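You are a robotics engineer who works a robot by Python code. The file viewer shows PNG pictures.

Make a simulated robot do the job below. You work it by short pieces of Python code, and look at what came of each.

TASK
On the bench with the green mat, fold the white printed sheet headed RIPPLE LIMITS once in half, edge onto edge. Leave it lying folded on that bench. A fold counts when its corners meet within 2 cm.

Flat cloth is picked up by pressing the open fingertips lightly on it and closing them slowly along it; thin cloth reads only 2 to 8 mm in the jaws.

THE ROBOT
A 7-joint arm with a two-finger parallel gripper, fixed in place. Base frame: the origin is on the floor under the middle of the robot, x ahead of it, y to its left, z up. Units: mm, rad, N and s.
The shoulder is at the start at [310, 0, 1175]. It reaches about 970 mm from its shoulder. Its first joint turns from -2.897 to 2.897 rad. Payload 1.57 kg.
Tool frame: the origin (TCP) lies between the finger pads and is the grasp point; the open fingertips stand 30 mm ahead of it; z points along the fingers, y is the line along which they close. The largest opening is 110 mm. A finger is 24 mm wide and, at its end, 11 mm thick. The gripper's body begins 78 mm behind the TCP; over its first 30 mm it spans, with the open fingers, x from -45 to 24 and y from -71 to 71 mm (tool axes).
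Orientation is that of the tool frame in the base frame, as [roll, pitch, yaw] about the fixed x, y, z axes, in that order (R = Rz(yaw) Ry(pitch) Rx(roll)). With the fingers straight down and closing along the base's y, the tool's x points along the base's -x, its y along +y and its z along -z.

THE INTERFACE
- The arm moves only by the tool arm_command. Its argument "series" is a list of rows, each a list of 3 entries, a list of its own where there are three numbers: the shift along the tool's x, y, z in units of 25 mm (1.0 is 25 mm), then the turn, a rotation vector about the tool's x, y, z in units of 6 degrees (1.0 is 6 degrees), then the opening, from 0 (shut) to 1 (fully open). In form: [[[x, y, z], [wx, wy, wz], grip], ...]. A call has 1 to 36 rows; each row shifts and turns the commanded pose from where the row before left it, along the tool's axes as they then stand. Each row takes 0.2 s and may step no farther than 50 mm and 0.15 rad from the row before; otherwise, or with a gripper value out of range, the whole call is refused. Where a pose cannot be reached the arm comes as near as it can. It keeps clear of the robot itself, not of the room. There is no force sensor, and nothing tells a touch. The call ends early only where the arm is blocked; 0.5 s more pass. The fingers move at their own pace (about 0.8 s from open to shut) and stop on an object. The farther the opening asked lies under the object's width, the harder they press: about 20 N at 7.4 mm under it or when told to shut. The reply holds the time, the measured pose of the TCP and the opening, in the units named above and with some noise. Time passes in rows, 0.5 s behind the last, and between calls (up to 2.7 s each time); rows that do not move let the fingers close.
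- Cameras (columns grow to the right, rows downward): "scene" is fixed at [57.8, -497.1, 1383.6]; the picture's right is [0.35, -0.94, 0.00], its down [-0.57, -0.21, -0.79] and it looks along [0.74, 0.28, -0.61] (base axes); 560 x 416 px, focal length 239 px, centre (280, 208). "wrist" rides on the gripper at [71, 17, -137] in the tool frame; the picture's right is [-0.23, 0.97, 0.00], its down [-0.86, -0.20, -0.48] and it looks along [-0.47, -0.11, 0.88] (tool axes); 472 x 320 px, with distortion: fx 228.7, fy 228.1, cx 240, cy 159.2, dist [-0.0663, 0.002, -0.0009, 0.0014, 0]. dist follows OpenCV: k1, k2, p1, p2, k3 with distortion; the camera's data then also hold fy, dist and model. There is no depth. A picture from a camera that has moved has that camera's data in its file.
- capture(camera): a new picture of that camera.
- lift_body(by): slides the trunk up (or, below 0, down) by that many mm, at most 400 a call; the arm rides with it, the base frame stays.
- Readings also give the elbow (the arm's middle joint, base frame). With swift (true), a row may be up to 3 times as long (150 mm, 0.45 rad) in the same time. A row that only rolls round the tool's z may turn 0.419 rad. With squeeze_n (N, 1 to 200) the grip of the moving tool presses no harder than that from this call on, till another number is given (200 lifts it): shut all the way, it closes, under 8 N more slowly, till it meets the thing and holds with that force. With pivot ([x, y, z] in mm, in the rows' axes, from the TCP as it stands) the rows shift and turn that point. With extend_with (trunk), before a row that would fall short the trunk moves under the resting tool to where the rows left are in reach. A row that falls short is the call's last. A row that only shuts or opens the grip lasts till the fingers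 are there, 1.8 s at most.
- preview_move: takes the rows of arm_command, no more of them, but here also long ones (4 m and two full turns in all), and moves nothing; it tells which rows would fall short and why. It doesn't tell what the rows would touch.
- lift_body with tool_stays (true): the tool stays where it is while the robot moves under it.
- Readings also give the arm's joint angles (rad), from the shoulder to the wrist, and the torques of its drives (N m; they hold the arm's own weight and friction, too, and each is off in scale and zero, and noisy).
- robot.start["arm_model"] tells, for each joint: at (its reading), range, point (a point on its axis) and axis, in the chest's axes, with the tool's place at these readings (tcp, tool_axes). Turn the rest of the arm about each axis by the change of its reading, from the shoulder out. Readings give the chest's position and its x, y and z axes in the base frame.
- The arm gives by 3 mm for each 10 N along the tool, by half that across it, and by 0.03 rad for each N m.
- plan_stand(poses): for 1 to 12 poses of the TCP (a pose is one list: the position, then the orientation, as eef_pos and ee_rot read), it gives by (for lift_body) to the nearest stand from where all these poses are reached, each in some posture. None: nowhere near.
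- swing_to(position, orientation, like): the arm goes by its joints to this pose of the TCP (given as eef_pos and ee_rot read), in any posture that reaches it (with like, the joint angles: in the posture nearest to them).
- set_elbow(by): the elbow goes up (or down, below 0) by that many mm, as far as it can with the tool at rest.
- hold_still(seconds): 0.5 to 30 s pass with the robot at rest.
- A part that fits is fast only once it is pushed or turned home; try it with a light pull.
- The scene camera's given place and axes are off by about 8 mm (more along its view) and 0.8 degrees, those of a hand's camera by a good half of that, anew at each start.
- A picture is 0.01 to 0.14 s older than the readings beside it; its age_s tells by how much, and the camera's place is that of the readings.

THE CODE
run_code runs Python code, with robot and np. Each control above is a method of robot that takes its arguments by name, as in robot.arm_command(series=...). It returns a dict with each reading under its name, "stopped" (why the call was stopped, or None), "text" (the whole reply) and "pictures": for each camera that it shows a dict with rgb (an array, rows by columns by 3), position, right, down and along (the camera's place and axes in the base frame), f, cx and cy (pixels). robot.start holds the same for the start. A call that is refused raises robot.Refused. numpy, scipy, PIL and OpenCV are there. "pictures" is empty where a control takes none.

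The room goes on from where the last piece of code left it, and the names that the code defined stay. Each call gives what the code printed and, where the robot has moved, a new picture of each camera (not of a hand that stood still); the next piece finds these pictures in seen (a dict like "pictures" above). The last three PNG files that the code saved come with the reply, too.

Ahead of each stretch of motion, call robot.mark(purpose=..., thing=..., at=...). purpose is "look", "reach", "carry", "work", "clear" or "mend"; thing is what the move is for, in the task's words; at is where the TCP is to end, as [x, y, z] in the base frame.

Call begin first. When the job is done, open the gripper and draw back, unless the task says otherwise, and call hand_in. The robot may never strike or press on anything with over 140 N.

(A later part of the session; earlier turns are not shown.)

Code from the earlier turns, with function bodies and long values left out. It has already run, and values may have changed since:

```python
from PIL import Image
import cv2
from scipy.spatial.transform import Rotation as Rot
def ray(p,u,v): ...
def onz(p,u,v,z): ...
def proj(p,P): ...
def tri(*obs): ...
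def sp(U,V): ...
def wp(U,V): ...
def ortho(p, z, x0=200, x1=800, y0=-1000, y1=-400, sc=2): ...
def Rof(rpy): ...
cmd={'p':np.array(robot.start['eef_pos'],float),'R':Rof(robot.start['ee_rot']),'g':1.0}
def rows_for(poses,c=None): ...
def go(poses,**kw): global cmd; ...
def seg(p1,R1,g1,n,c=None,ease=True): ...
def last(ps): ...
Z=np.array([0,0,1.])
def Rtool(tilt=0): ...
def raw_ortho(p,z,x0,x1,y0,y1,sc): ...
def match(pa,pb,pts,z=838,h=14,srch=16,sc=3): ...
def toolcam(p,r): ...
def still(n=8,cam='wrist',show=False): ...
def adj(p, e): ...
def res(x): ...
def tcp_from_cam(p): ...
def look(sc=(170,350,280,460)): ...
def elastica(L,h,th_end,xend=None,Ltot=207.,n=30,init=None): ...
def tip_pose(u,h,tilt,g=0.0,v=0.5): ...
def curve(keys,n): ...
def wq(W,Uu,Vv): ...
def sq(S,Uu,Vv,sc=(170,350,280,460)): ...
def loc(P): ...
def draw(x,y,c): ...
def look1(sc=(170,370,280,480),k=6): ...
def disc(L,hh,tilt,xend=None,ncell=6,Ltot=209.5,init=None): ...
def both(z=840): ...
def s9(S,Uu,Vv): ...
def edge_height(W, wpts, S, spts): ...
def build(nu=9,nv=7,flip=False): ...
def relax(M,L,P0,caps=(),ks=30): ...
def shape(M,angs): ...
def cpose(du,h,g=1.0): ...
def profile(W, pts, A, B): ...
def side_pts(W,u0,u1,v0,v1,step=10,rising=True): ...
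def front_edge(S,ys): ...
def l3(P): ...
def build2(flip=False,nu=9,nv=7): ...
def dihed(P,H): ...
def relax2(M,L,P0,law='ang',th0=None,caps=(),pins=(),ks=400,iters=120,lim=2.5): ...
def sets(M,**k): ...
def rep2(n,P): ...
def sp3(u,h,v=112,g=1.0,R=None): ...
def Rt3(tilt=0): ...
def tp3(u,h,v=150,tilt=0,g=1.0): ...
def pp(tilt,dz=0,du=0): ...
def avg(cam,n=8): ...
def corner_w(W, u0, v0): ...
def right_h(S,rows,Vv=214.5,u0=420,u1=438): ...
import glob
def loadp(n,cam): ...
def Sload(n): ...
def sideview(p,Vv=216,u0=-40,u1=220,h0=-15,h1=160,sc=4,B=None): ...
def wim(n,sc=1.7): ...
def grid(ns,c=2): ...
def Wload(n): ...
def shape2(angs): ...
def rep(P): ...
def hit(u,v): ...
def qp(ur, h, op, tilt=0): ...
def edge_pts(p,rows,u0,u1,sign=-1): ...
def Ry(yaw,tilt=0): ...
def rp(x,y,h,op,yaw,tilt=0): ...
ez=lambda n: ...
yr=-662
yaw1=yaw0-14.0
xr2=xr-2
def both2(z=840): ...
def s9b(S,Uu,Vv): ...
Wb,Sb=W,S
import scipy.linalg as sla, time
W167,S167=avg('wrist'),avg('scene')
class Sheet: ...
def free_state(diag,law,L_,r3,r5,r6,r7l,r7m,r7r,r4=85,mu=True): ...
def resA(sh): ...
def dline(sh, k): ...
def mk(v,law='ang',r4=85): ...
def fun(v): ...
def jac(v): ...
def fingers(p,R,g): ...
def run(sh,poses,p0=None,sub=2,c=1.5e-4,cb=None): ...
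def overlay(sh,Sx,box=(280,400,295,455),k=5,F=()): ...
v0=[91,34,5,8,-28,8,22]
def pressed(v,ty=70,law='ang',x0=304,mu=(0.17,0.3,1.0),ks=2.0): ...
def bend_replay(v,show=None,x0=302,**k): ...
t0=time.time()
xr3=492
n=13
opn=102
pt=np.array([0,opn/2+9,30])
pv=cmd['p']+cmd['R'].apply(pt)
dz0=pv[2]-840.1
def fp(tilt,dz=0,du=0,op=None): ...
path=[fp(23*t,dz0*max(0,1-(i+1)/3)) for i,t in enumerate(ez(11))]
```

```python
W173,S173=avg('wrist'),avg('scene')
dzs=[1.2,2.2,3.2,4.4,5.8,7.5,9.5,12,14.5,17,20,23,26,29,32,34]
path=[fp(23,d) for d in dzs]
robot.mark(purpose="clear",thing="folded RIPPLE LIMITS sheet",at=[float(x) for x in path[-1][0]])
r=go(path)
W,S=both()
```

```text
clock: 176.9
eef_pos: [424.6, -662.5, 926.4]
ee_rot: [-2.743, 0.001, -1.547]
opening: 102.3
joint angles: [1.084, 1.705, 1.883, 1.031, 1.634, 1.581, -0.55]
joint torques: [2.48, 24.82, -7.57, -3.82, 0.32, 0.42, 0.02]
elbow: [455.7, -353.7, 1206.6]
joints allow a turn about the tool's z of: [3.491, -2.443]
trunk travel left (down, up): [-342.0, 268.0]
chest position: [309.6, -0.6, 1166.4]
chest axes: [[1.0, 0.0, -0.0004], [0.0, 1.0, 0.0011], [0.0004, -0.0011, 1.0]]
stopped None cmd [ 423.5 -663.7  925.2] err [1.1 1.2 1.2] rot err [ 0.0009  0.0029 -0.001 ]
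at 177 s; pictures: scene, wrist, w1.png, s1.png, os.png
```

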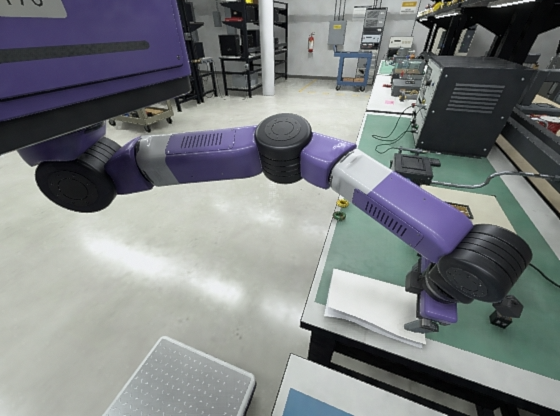

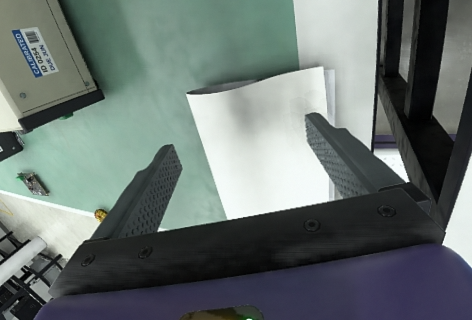

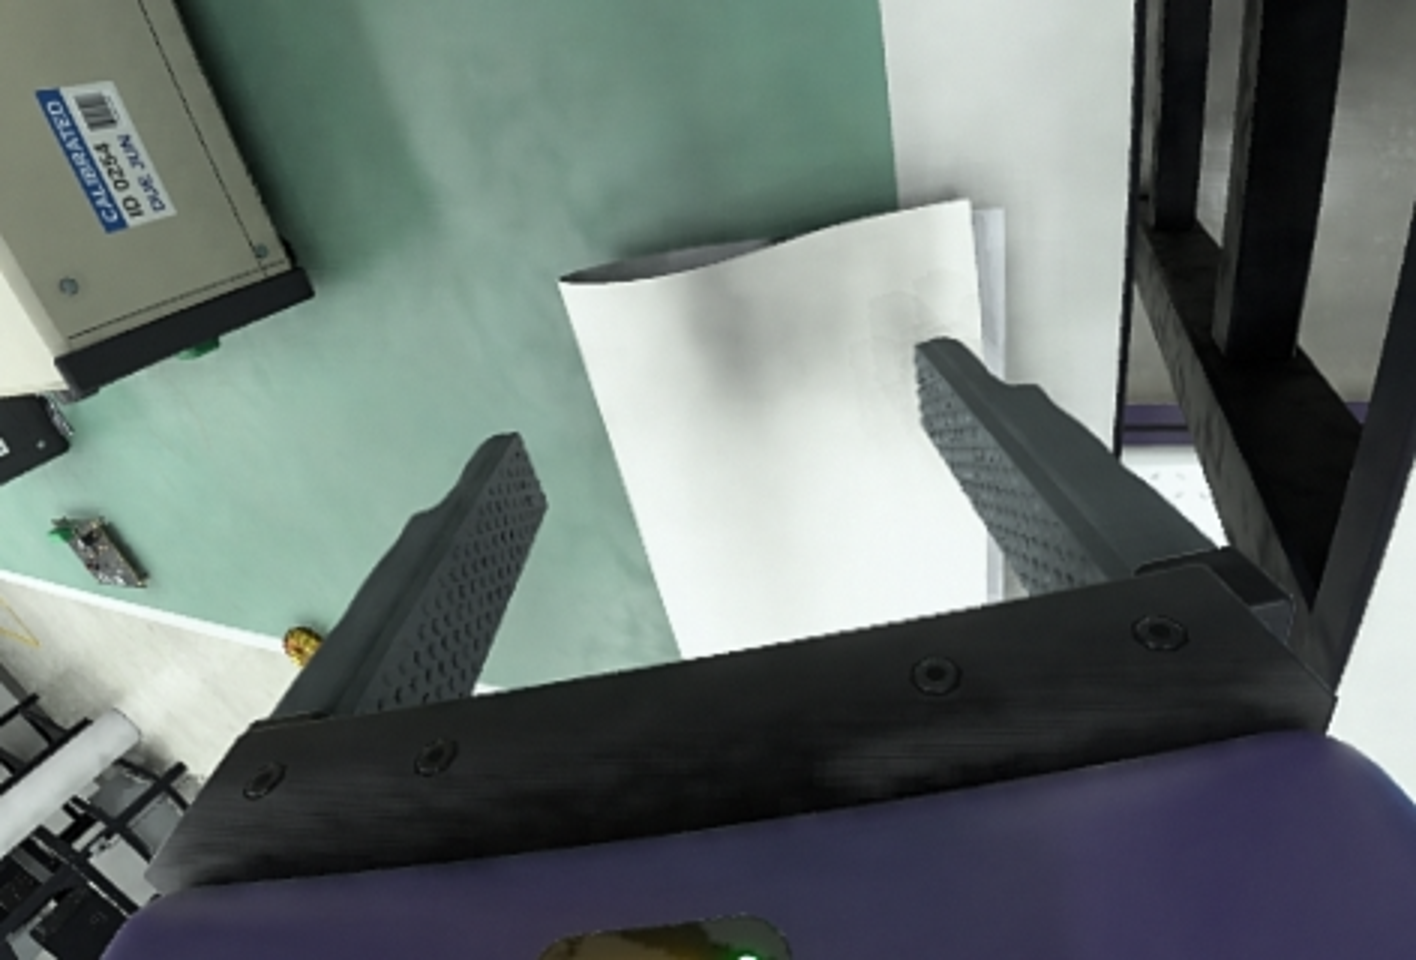

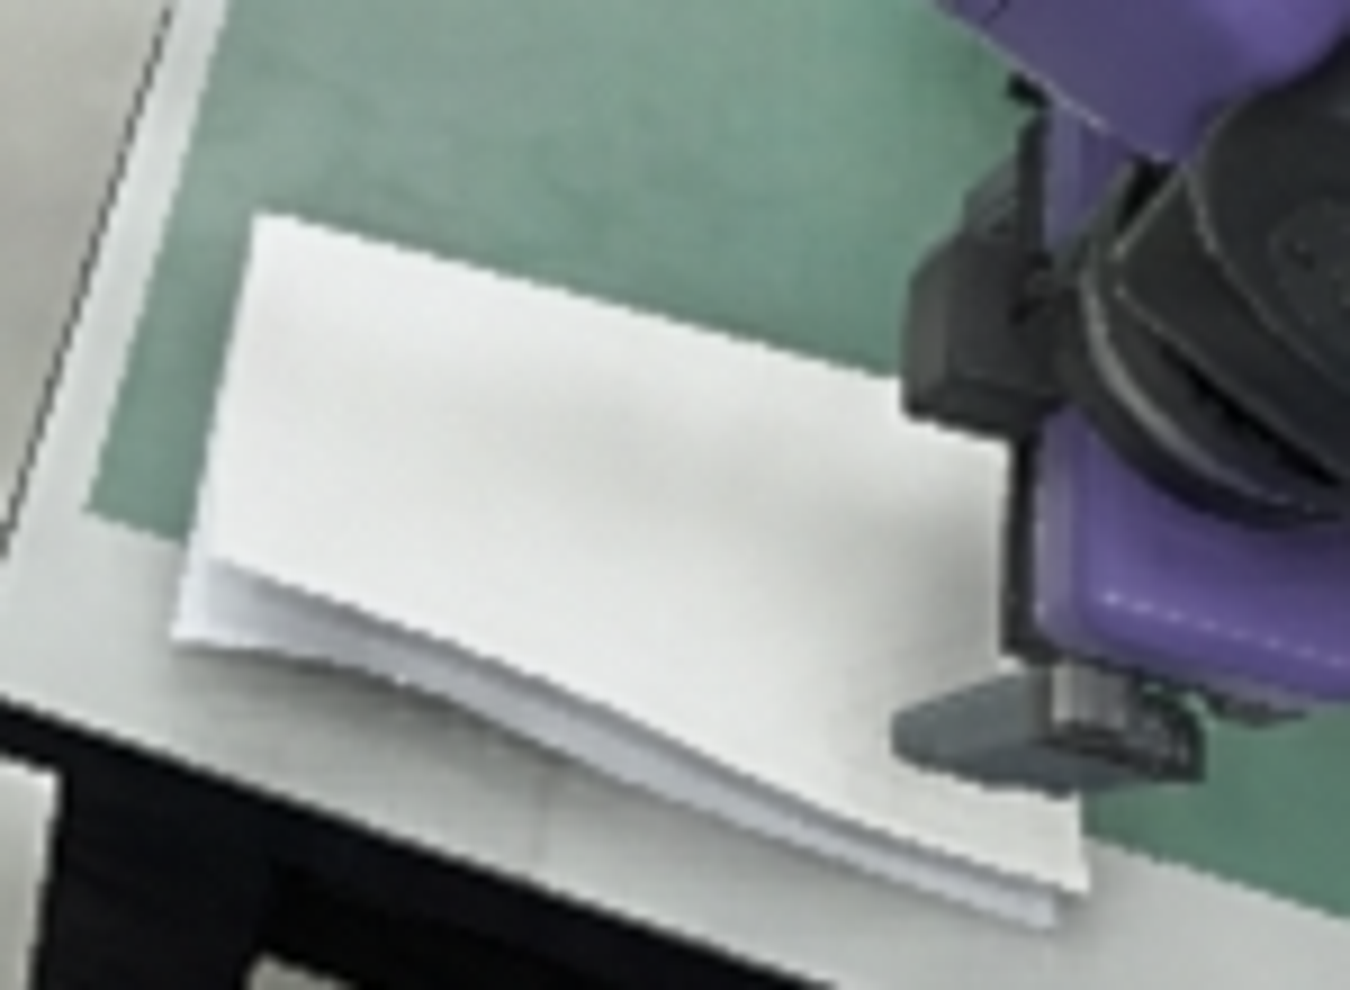

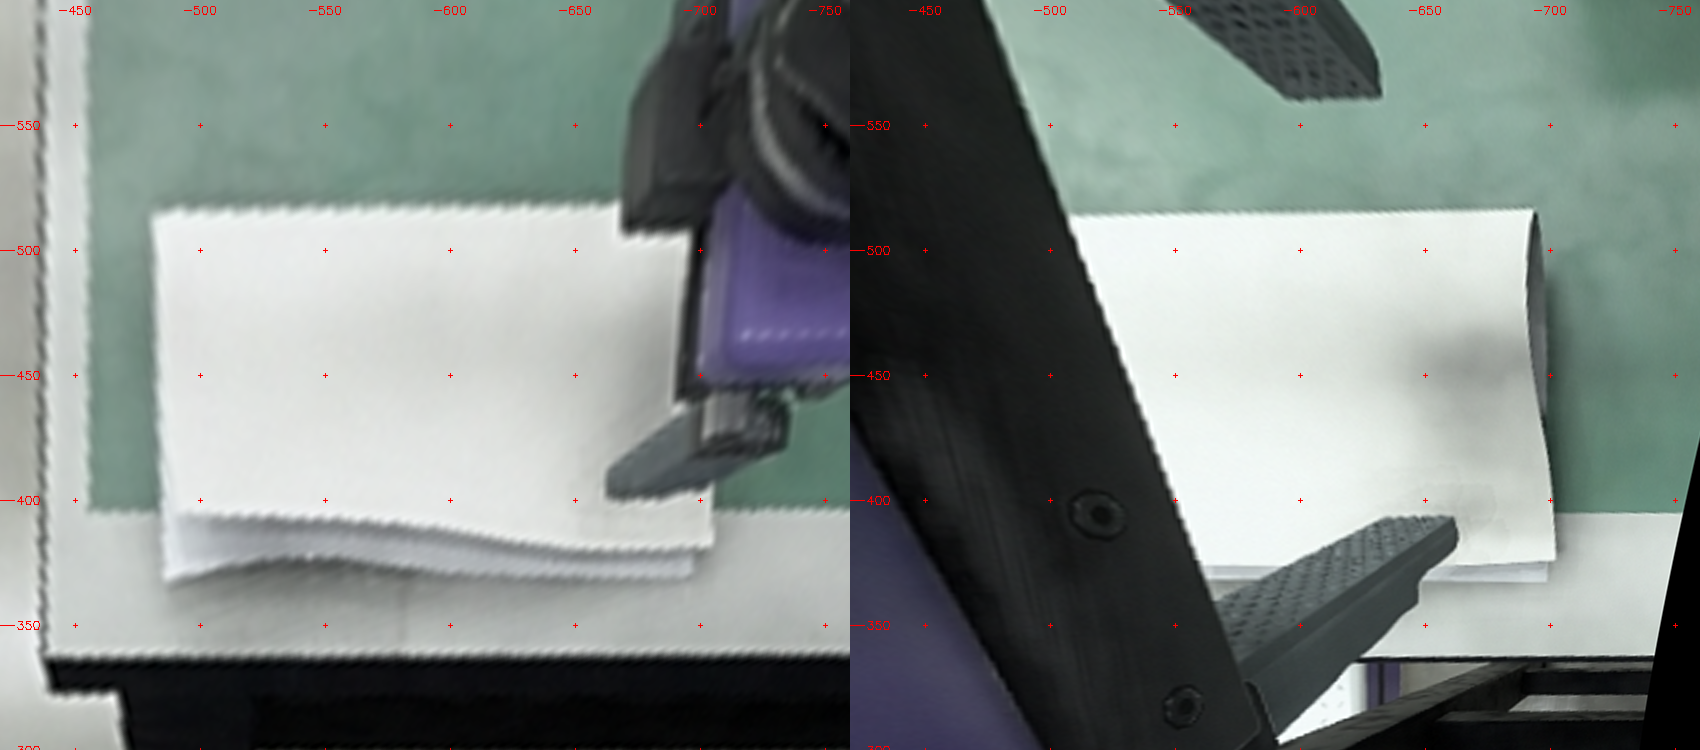

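```python
W=avg('wrist',10);S=avg('scene',10);W177,S177=W,S
t=tri(wq(W,969,198),s9(S,1090,893));TR=t[0];print('top right',t[0].round(1),t[1])
t=tri(wq(W,1004,208),s9(S,1055,929));LR=t[0];print('lower right',t[0].round(1),t[1],np.linalg.norm(TR-LR))
for z in (841,860,870,880): print('top left',z,onz(*s9(S,213,556),z).round(1))
print('lower left',onz(*s9(S,171,641),841).round(1))
Image.fromarray(np.clip((S['rgb'][262:356,318:432].astype(float)-150)*2.4,0,255).astype(np.uint8)).resize((114*12,94*12),Image.BICUBIC).save('a.png')
Image.fromarray(np.clip((W['rgb'][55:225,175:350].astype(float)-130)*2,0,255).astype(np.uint8)).resize((175*7,170*7),Image.BICUBIC).save('b.png')
print(W['position'])
edge_height(W,[(972,230),(980,330),(986,500),(987,600)],S,[(1000,873),(880,835),(760,783),(680,745),(600,708),(520,673)])
print('lower');edge_height(W,[(1004,210),(1003,330),(1002,500),(1001,600)],S,[(1000,915),(880,878),(760,835),(680,808),(600,778),(520,738)])
```

```text
top right [ 376.1 -702.9  848.2] [1.1, 1.1]
lower right [ 368.4 -697.5  840.9] [1.6, 1.6] 11.958864465674468
top left 841 [ 394.3 -491.4  841. ]
top left 860 [ 382.5 -491.6  860. ]
top left 870 [ 376.2 -491.6  870. ]
top left 880 [ 370.  -491.7  880. ]
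lower left [ 366.7 -485.9  841. ]
[ 358.42080307 -737.82167993 1043.15561947]
(1000, 873) [ 374.5 -682.6  848.5] 0.11
(880, 835) [ 373.6 -656.1  849. ] 0.05
(760, 783) [ 372.8 -627.3  855.5] 0.06
(680, 745) [ 372.1 -607.6  861.5] 0.07
(600, 708) [ 371.8 -587.9  866.5] 0.04
(520, 673) [ 379.5 -570.1  857.5] 8.48
lower
(1000, 915) [ 367.4 -683.8  843. ] 0.16
(880, 878) [ 368.2 -658.5  840. ] 0.06
(760, 835) [ 368.5 -631.2  840.5] 0.01
(680, 808) [ 368.8 -612.8  840. ] 0.09
(600, 778) [ 368.6 -593.5  841.5] 0.13
(520, 738) [ 368.5 -573.1  847.5] 0.1
at 177 s; pictures: a.png, b.png
```

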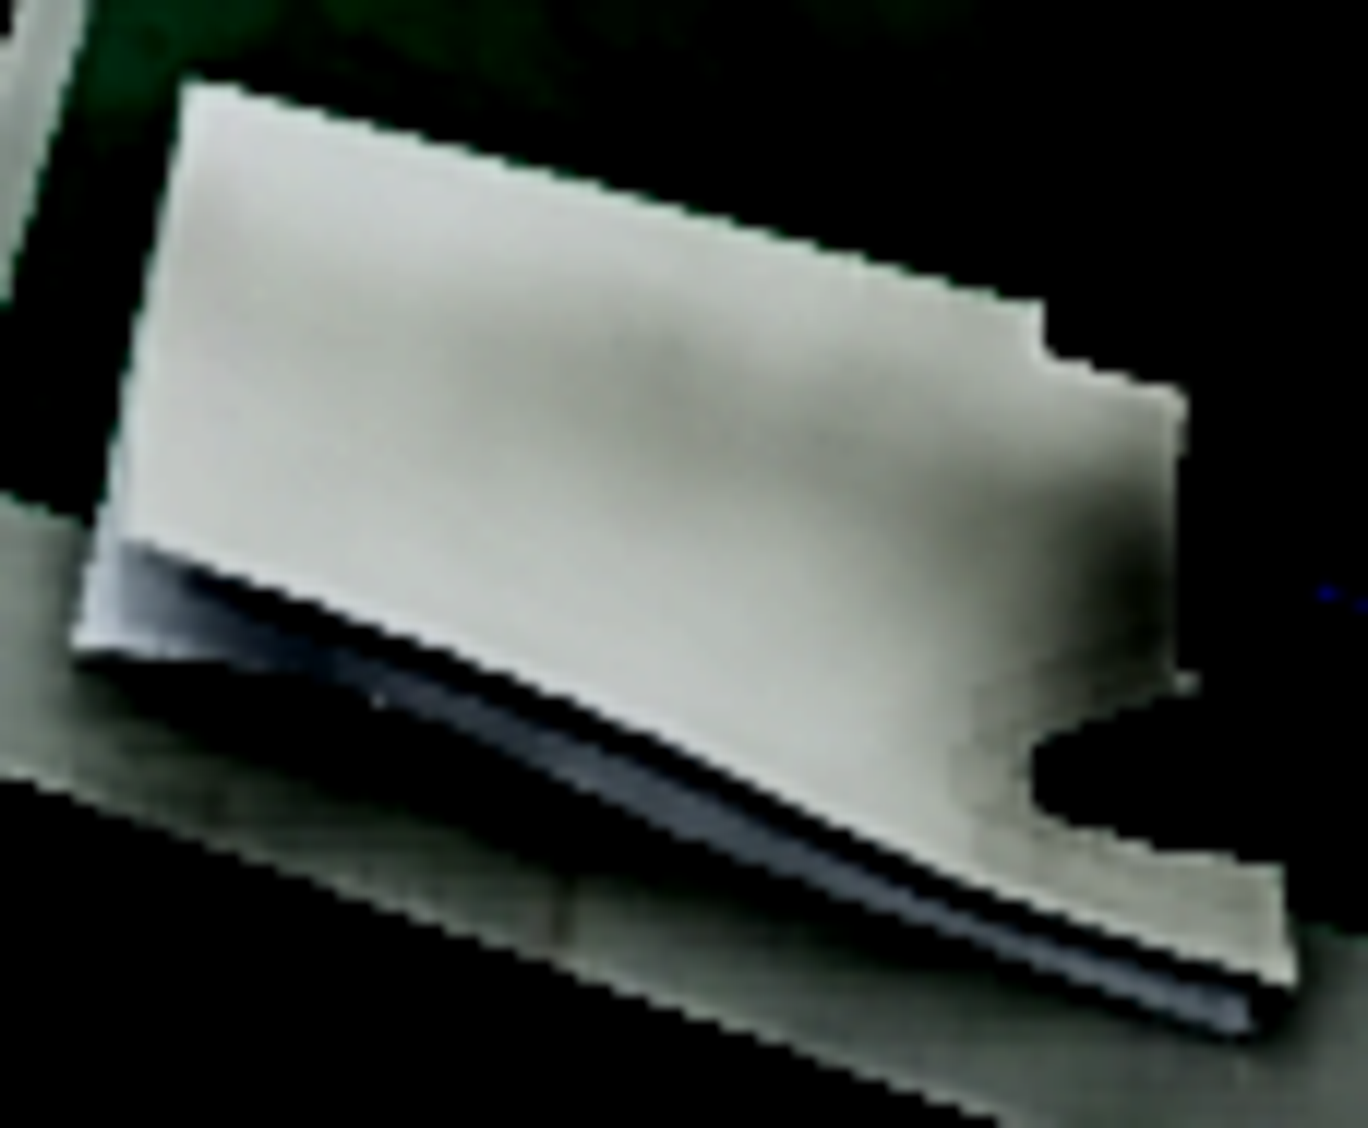

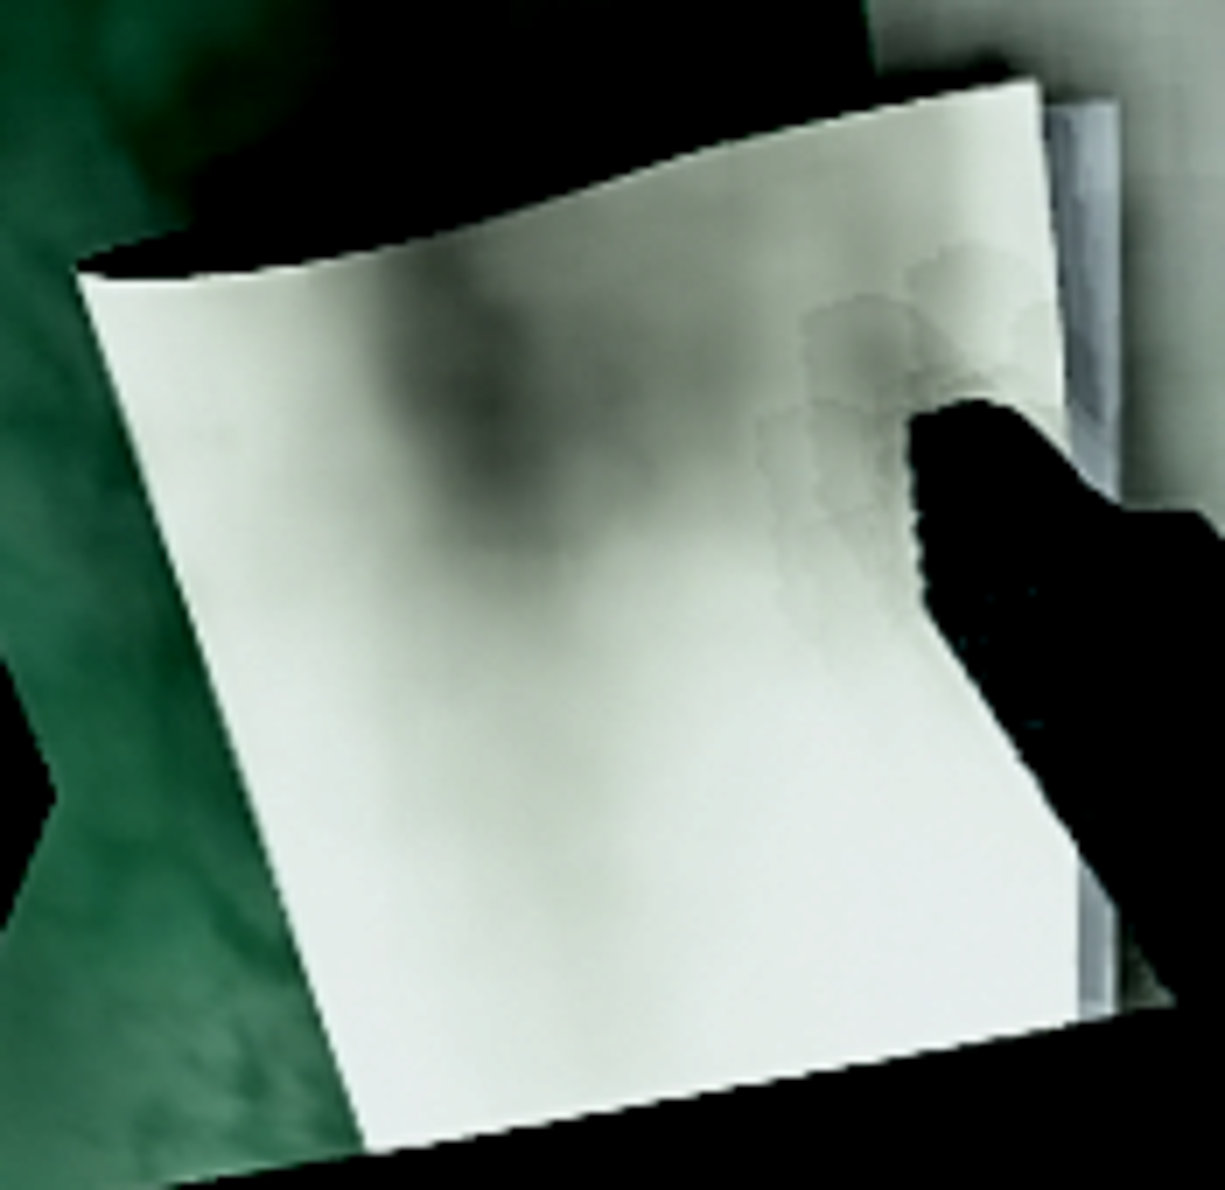

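```python
sc=[f[5:8] for f in sorted(glob.glob('pics/*_scene.png'))];wr=[f[5:8] for f in sorted(glob.glob('pics/*_wrist.png'))]
bb=[n for n in sc if n in wr and int(n)>300];print(bb)
def enh(a,box,k,lo=140,g=2.2): return cv2.resize(np.clip((a[box[0]:box[1],box[2]:box[3]].astype(float)-lo)*g,0,255).astype(np.uint8),None,fx=k,fy=k,interpolation=cv2.INTER_CUBIC)
ims=[]
for n in bb[-8:]:
    a=Sload(n)['rgb'];box=(280,370,312,412) if n in bb[-8:-3] else (262,352,316,416)
    im=enh(a,box,8,110,1.8);cv2.putText(im,n,(4,24),0,0.8,(255,0,0),2);ims.append(im)
Image.fromarray(np.vstack([np.hstack(ims[0:2]),np.hstack(ims[2:4])])).save('a.png');Image.fromarray(np.vstack([np.hstack(ims[4:6]),np.hstack(ims[6:8])])).save('b.png')
```

```text
['307', '311', '329', '333', '337', '341', '345', '365', '387', '391', '411']
at 177 s; pictures: a.png, b.png
```

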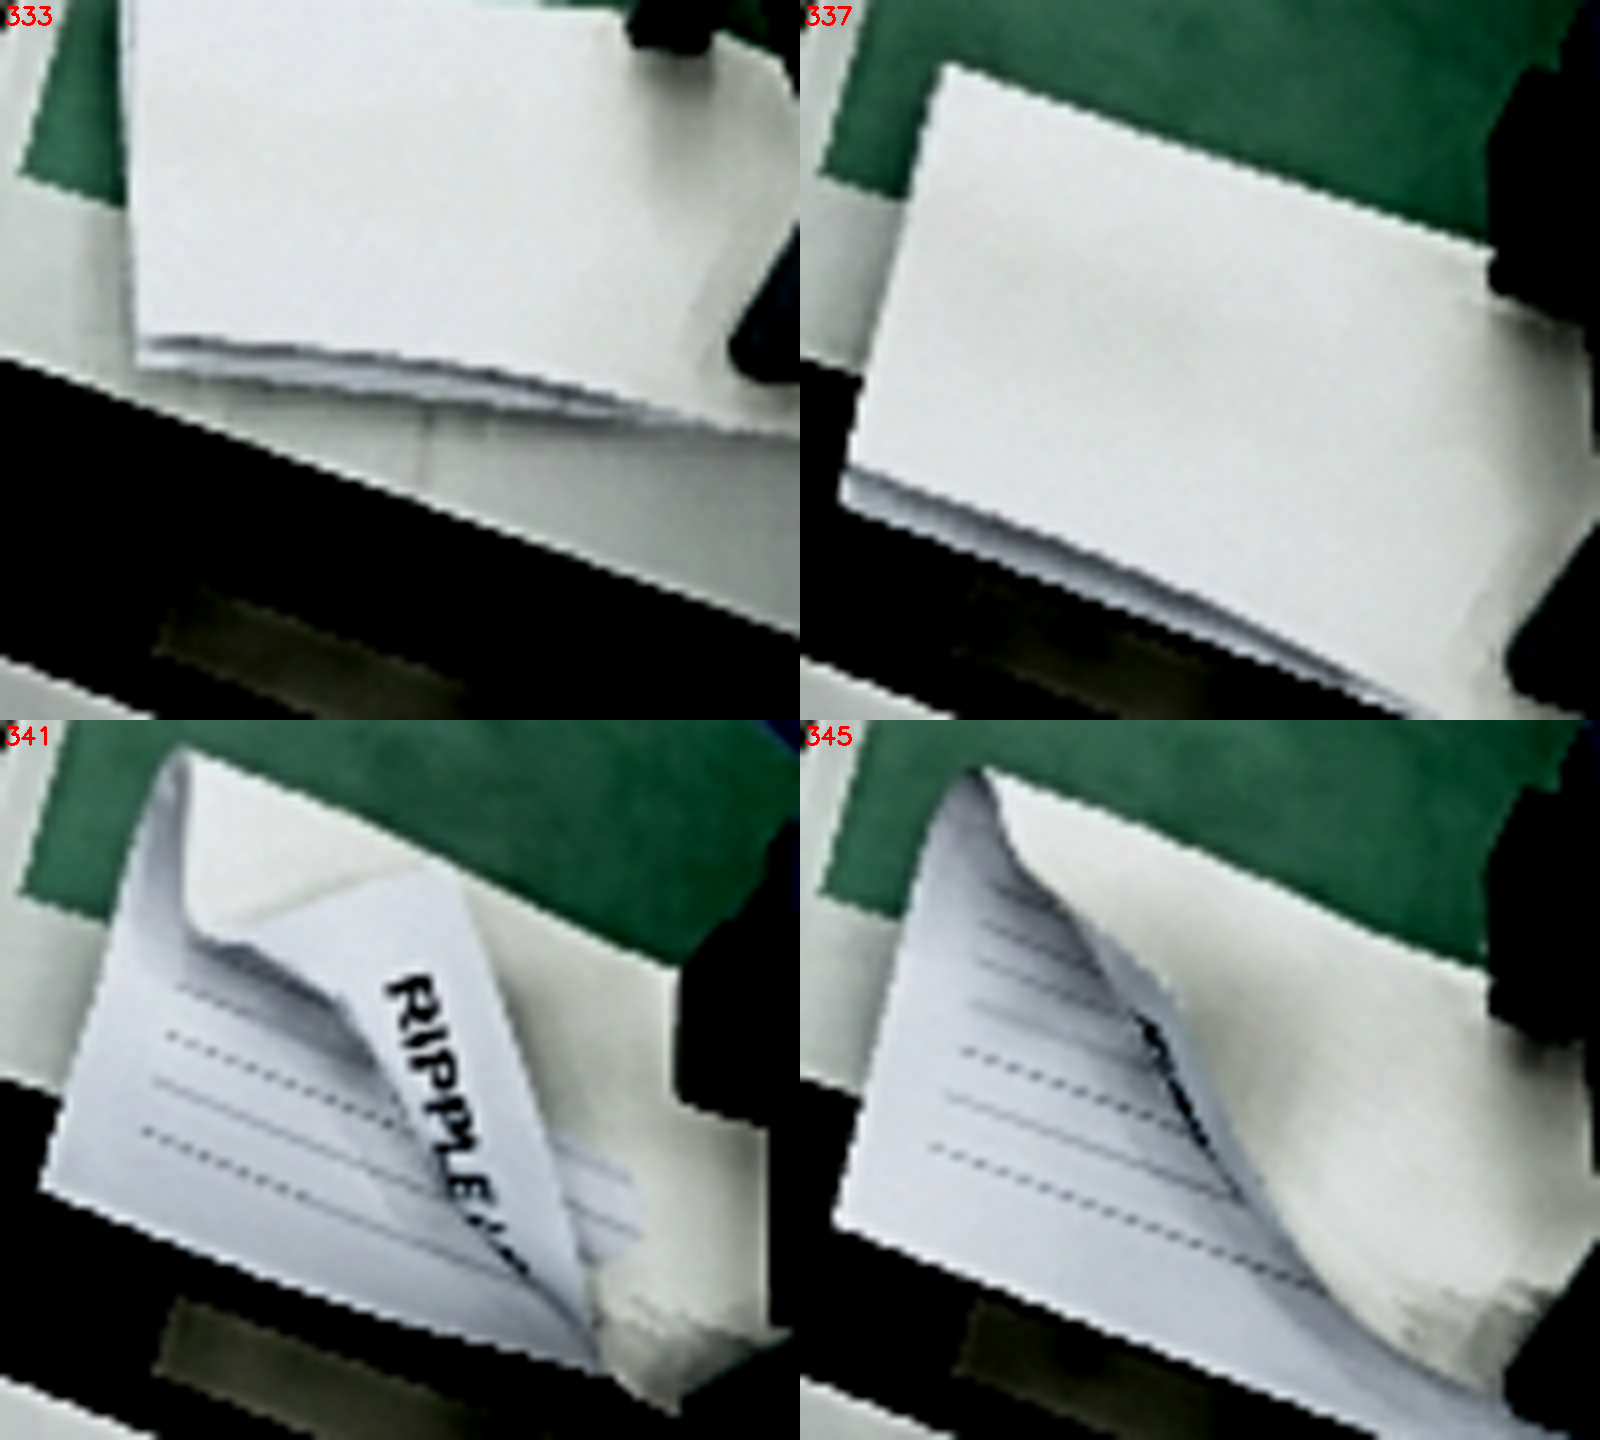

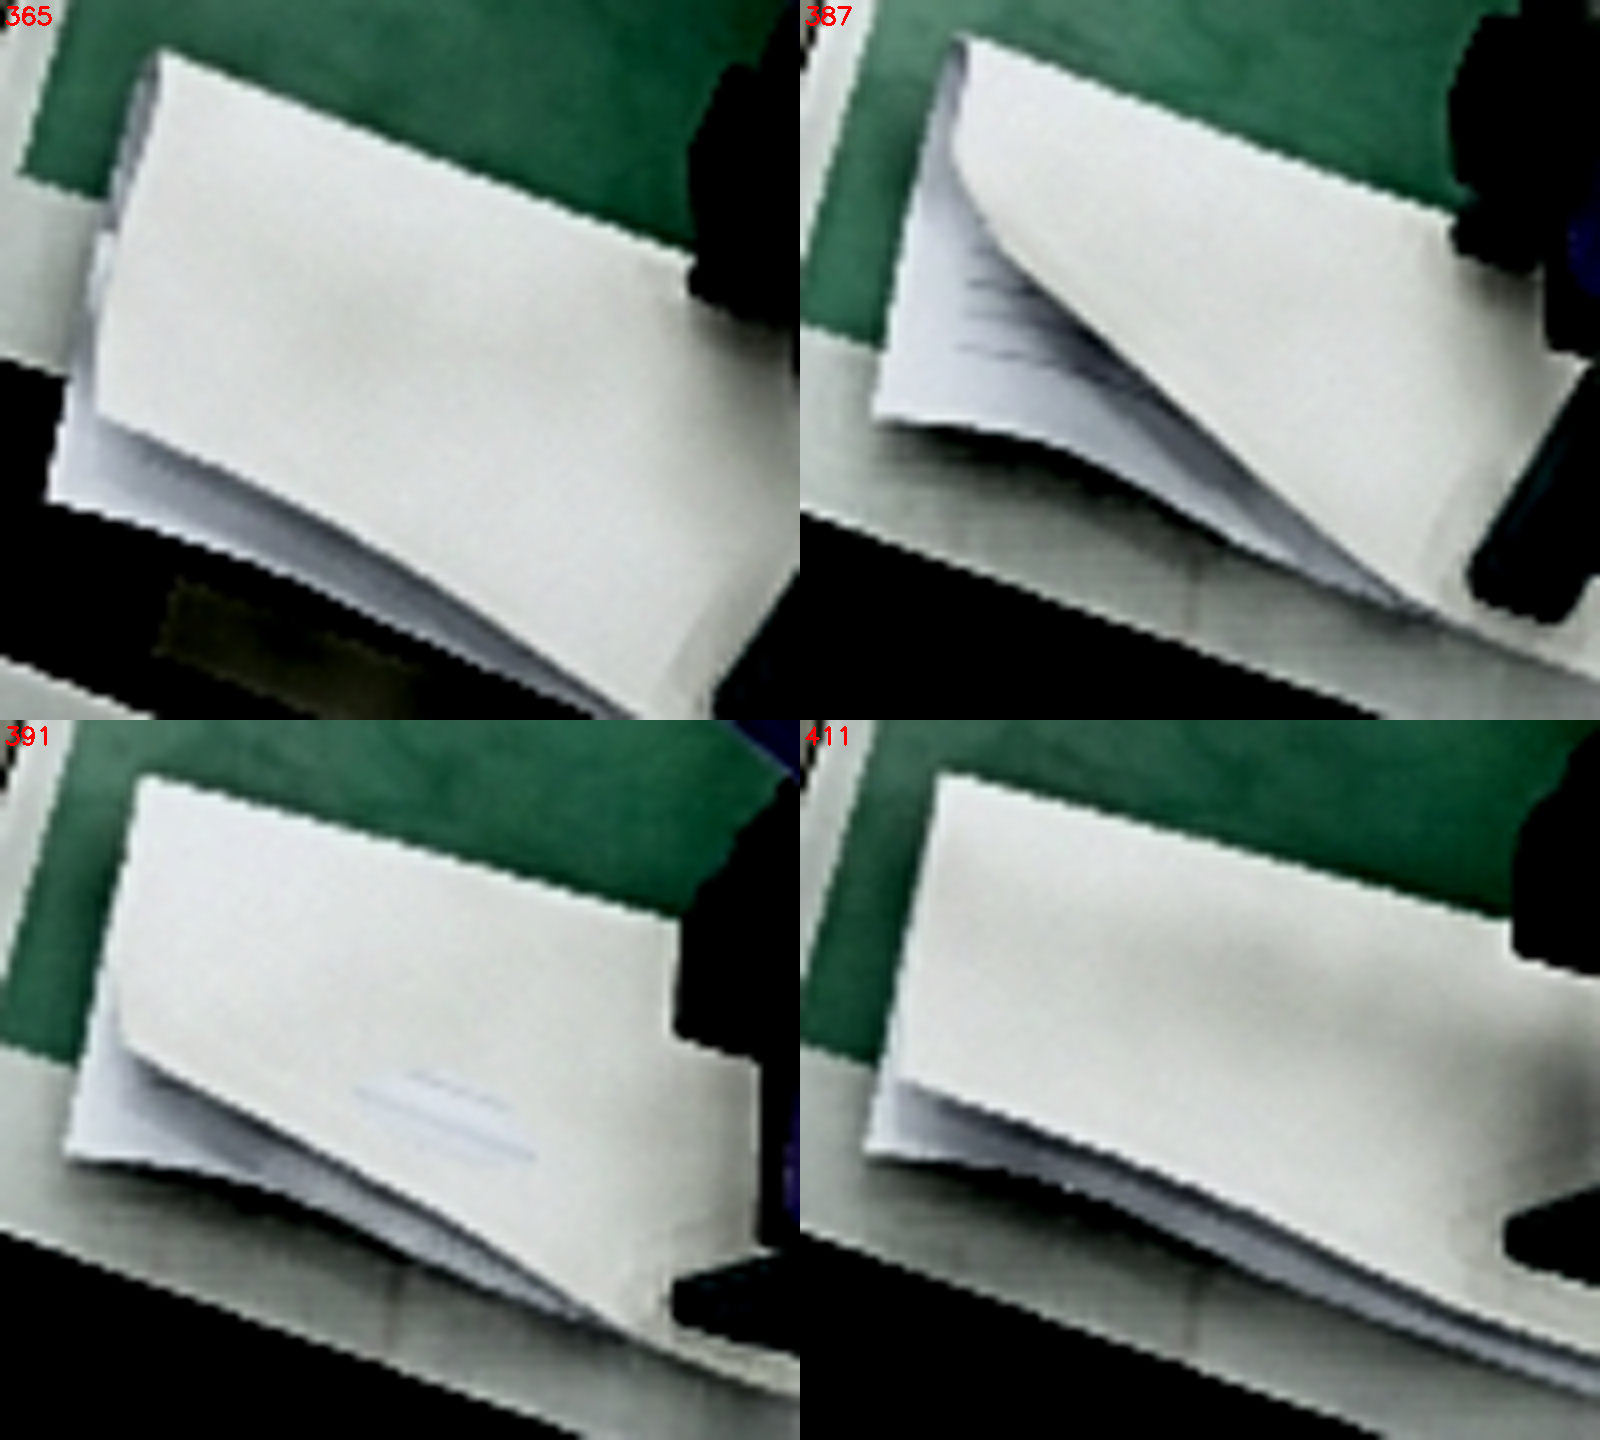

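```python
def hid(sh,a,b):
    u,v=sorted((a[0]*7+a[1],b[0]*7+b[1]));m=np.where((sh.H[:,0]==u)&(sh.H[:,1]==v))[0];return m[0] if len(m) else None
def setpath(sh,path,deg):
    for a,b in zip(path[:-1],path[1:]):
        k=hid(sh,a,b)
        if k is None: print('no hinge',a,b)
        else: sh.t0[k]=np.radians(deg)
def trial(path,deg,r7=(-15,-20,-28,-20,0,0),L_=88,r3=32,law='ang',extra=None):
    sh=Sheet(2,L=L_,law=law);sh.init([0,0,5,52,178,190,200,185],368,-484);sh.mu=(0.17,0.05,1);sh.ty=9
    sh.sets(r3=r3,r4=85,r5=5,r6=5,r7=np.array(r7));setpath(sh,path,deg)
    if extra: extra(sh)
    sh.settle(n=50,c=8e-6,tol=0.01);print(sh.rep(),'lower',sh.G()[0,:,2].round(0));return sh
box=(255,360,315,435);ims=[]
for path,deg in (([(8,4),(7,3),(6,2),(6,1),(6,0)],-30),([(8,4),(7,3),(6,2),(5,1),(4,0)],-20),([(8,4),(7,3),(6,2),(6,1),(6,0)],-50),([(8,4),(7,3),(6,2),(5,1),(5,0)],-35)):
    sh=trial(path,deg);ims.append(overlay(sh,S177,box,6))
Image.fromarray(np.vstack([np.hstack(ims[:2]),np.hstack(ims[2:])])).save('a.png')
```

```text
L [-16.  -3.  24.] 29.1 R [-11.  -1.   3.] 11.3 edge [25. 22. 18. 12.  3.  3.  4.] | (70,1) (105,3) (123,33) (88,37) (54,30) (22,17) (-11,4) lower [1. 1. 1. 1. 1. 1. 1.]
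L [-10.   2.  19.] 21.1 R [-10.   3.   2.] 10.2 edge [19. 17. 15. 11.  4.  3.  3.] | (70,1) (105,3) (124,32) (89,36) (55,28) (23,15) (-10,3) lower [1. 1. 1. 1. 1. 1. 1.]
L [-16.  -5.  34.] 37.7 R [-11.  -0.   3.] 11.9 edge [35. 33. 28. 18.  3.  4.  4.] | (70,1) (105,3) (123,33) (88,36) (54,29) (21,17) (-11,4) lower [1. 1. 1. 1. 1. 1. 1.]
L [-16.  -3.  31.] 34.4 R [-10.   0.   2.] 10.5 edge [31. 26. 22. 15.  3.  3.  3.] | (70,1) (105,3) (123,33) (89,37) (54,30) (22,16) (-10,3) lower [1. 1. 1. 1. 1. 1. 1.]
at 177 s; pictures: a.png
```

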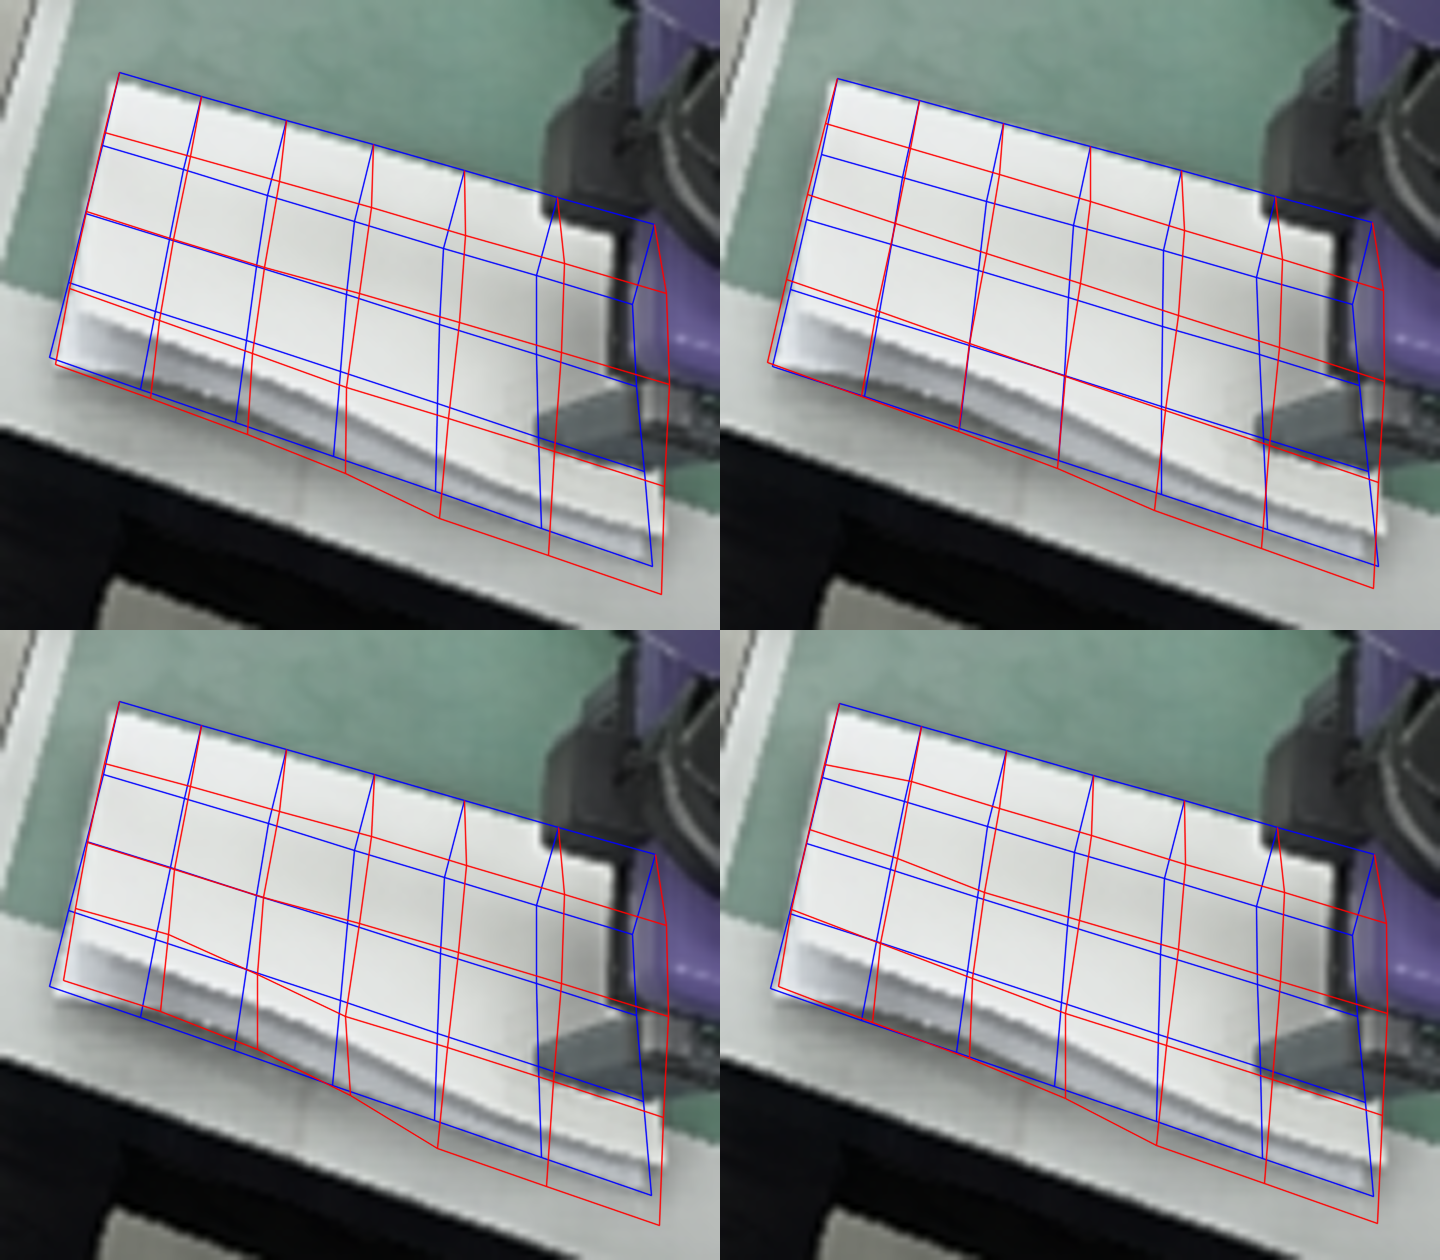

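```python
g=W177['rgb'].astype(float);lum=g[...,0]
o,r_=ray(*wq(W177,559,280));print([ (o+r_*(z-o[2])/r_[2]).round(1) for z in (860,870,880)])
def prof(Wk,A,B,us,vlim):
    d=np.array(B)-A;d[2]=0;d/=np.linalg.norm(d);n=np.cross(d,Z);out=[];lum=Wk['rgb'][...,0].astype(float)
    for u in us:
        v0,v1=vlim(u);dd=np.diff(lum[v0:v1,u]);k=np.argmax(dd);lo=max(k-2,0);w=np.clip(dd[lo:k+3],0,None);vt=v0+(np.arange(lo,lo+len(w))@w)/w.sum()+.5
        o,r_=ray(Wk,u,vt);out.append(o+r_*((A-o)@n)/(r_@n))
    return np.array(out)
Bf=o+r_*(868-o[2])/r_[2]
pr=prof(W177,TR,Bf,range(189,322,6),lambda u:(int(93-(u-187)*0.2)-8,int(93-(u-187)*0.2)+12))
print(np.c_[pr[:,0]-368,pr[:,2]-840].round(0).T)
print('fold line, scene/wrist');edge_height(W177,[(559,280),(600,400),(640,535),(680,657)],S177,[(880,376),(800,355),(700,330),(600,303),(500,277)])
```

```text
[array([ 500. , -698.1,  860. ]), array([ 492.3, -700.2,  870. ]), array([ 484.6, -702.4,  880. ])]
[[118. 109. 100.  93.  88.  82.  77.  72.  68.  64.  60.  57.  53.  49.
   45.  41.  37.  32.  27.  23.  18.  14.   9.]
 [ 34.  39.  43.  44.  44.  44.  43.  42.  39.  37.  33.  29.  25.  20.
   16.  13.  10.   8.   7.   7.   5.   4.   5.]]
fold line, scene/wrist
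(880, 376) [ 475.6 -647.1  890.5] 0.02
(800, 355) [ 482.4 -629.6  882. ] 0.0
(700, 330) [ 495.4 -607.4  865.5] 0.01
(600, 303) [ 498.8 -580.9  861. ] 0.0
(500, 277) [ 504.9 -553.7  853. ] 0.0
at 177 s; pictures: none, as the robot has not moved
```

```python
ims=[]
for n in ('000','093','311','365'):
    p=Wload(n);print(n,p['position'].round(0),p['along'].round(2))
    ims.append(ortho(p,840,-100,400,-950,-400,0.8))
ims.append(ortho(S177,840,-100,400,-950,-400,0.8));ims.append(np.zeros_like(ims[0]))
Image.fromarray(np.vstack([np.hstack(ims[:3]),np.hstack(ims[3:])])).save('a.png')
Image.fromarray(np.hstack([wim('000',1.5),cv2.resize(Sload('000')['rgb'],(646,480))])).save('b.png')
am=robot.start['arm_model'];print(am)
```

```text
000 [ 500. -374. 1237.] [ 0.47 -0.1  -0.88]
093 [ 425. -663. 1038.] [ 0.04  0.47 -0.88]
311 [ 476. -730. 1006.] [-0.03  0.48 -0.88]
365 [ 362. -735. 1007.] [ 0.06  0.47 -0.88]
{'at': [0.10263, 1.80083, 1.30184, 1.82387, 1.27549, 1.76558, 1.15488], 'range': [[-2.86234, 2.86234], [-1.46608, 2.16421], [-2.56563, 2.56563], [0.03491, 2.56563], [-2.86234, 2.86234], [-2.00713, 2.00713], [-3.00197, 3.00197]], 'point': [[-0.8, 0.5, 101.0], [-0.7, 0.4, 1.0], [110.1, -11.0, 27.1], [362.7, -73.8, 98.1], [353.9, -183.8, 129.9], [262.6, -390.2, 174.5], [262.7, -390.3, 104.5]], 'axis': [[0.0006, -0.0004, -1.0], [-0.1025, -0.9947, 0.0003], [0.9684, -0.0997, 0.2287], [0.192, -0.2873, -0.9384], [-0.3967, -0.8973, 0.1935], [0.9147, -0.4042, 0.0008], [0.0008, -0.0003, -1.0]], 'slides': [False, False, False, False, False, False, False], 'tcp': [262.8, -390.3, -68.5], 'tool_axes': [[-1.0, 0.0002, -0.0008], [0.0002, 1.0, -0.0003], [0.0008, -0.0003, -1.0]]}
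at 177 s; pictures: a.png, b.png
```

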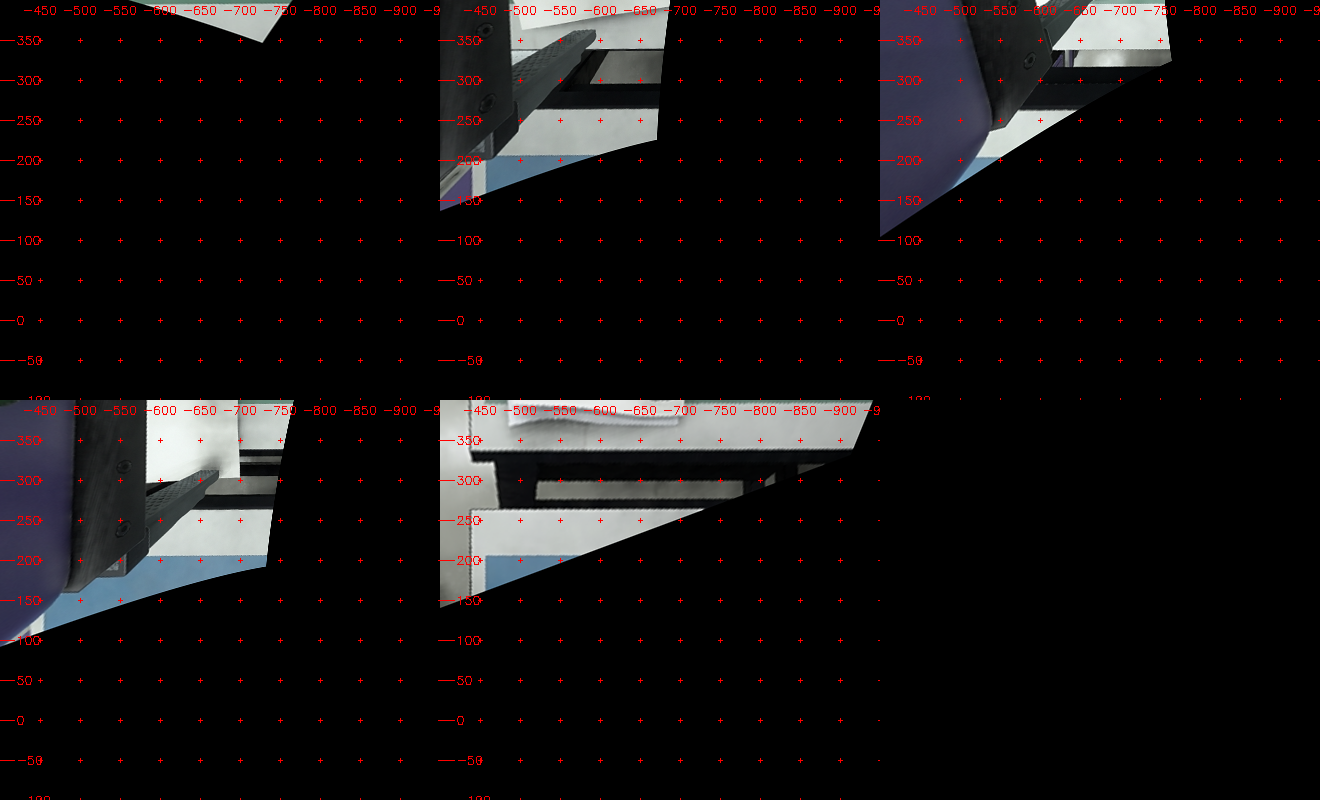

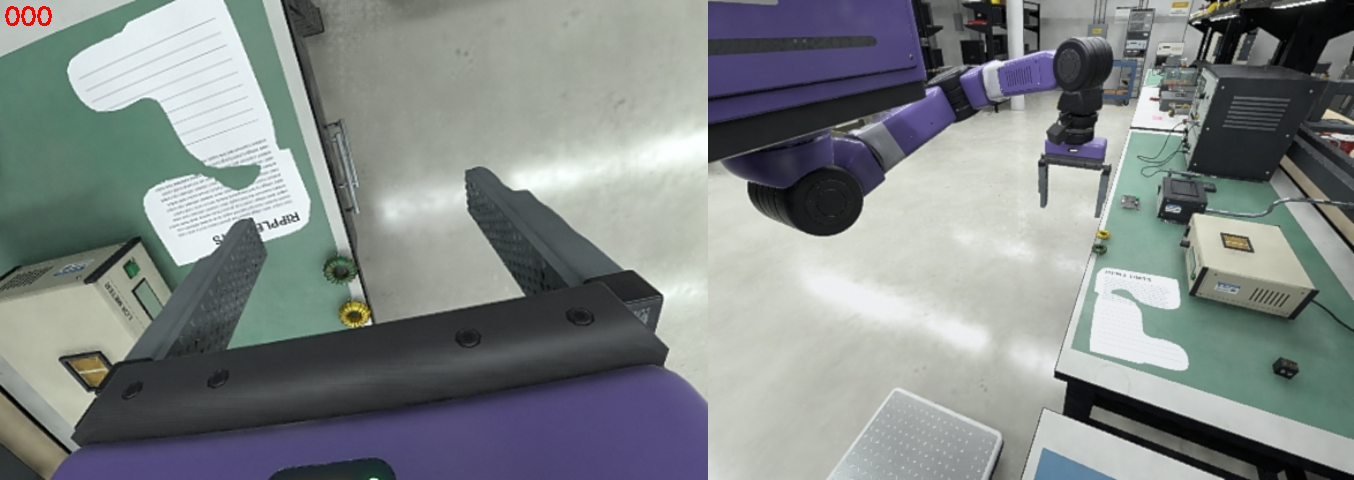

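```python
def Rlook(az,tilt):
    a=np.radians(az);t=np.radians(tilt);d=np.array([np.cos(a),np.sin(a),0]);z=d*np.sin(t)-Z*np.cos(t);x=-d*np.cos(t)-Z*np.sin(t)
    return Rot.from_matrix(np.c_[x,np.cross(z,x),z])
pA=np.array([350,-462,893.]);RA=Rlook(-53,55)
c0=dict(cmd);n=27;path=[]
w=(c0['R'].inv()*RA).as_rotvec();print(np.degrees(w),np.degrees(np.linalg.norm(w)))
mid=np.array([395,-520,985.])
for t in [0.6*t+0.2*(1-np.cos(np.pi*t)) for t in np.arange(1,n+1)/n]:
    p=(1-t)**2*c0['p']+2*t*(1-t)*mid+t*t*pA;path.append((p,c0['R']*Rot.from_rotvec(w*t),c0['g']+(1-c0['g'])*min(1,4*t)))
for p,R,g in path[::2]:
    tips=np.array([p+R.apply([sx*12,sy*60,30]) for sx in (1,-1) for sy in (1,-1)]);k=tips[:,2].argmin()
    print('low tip',tips[k].round(0),'cam',(p+R.apply([71,17,-137])).round(0),'wrist',(p+R.apply([0,0,-243])).round(0))
rows,_=rows_for(path);print(max(np.linalg.norm(r_[1])*np.radians(6) for r_ in rows))
print(robot.preview_move(series=rows)['text'])
```

```text
[ 55.83828244   4.46750216 126.81132154] 138.63254896705797
low tip [ 380. -667.  876.] cam [ 349. -728. 1044.] wrist [ 322. -659. 1149.]
low tip [ 378. -644.  879.] cam [ 331. -709. 1043.] wrist [ 307. -641. 1149.]
low tip [ 378. -619.  882.] cam [ 312. -684. 1039.] wrist [ 290. -619. 1148.]
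low tip [ 379. -591.  885.] cam [ 293. -654. 1033.] wrist [ 273. -592. 1144.]
low tip [ 381. -562.  888.] cam [ 274. -619. 1024.] wrist [ 255. -561. 1137.]
low tip [ 385. -535.  889.] cam [ 258. -579. 1012.] wrist [ 239. -526. 1128.]
low tip [ 390. -510.  890.] cam [ 246. -537.  998.] wrist [ 227. -490. 1116.]
low tip [ 395. -488.  890.] cam [ 239. -495.  983.] wrist [ 218. -452. 1103.]
low tip [ 400. -471.  888.] cam [ 238. -455.  969.] wrist [ 214. -417. 1089.]
low tip [ 405. -458.  885.] cam [ 241. -418.  954.] wrist [ 213. -385. 1076.]
low tip [ 407. -450.  881.] cam [ 247. -388.  942.] wrist [ 216. -357. 1063.]
low tip [ 409. -444.  876.] cam [ 255. -363.  930.] wrist [ 220. -334. 1051.]
low tip [ 409. -441.  871.] cam [ 264. -344.  921.] wrist [ 225. -316. 1041.]
low tip [ 409. -440.  866.] cam [ 272. -330.  913.] wrist [ 230. -303. 1032.]
0.11004352677293684
every row is in reach
at 177 s; pictures: scene, wrist
```

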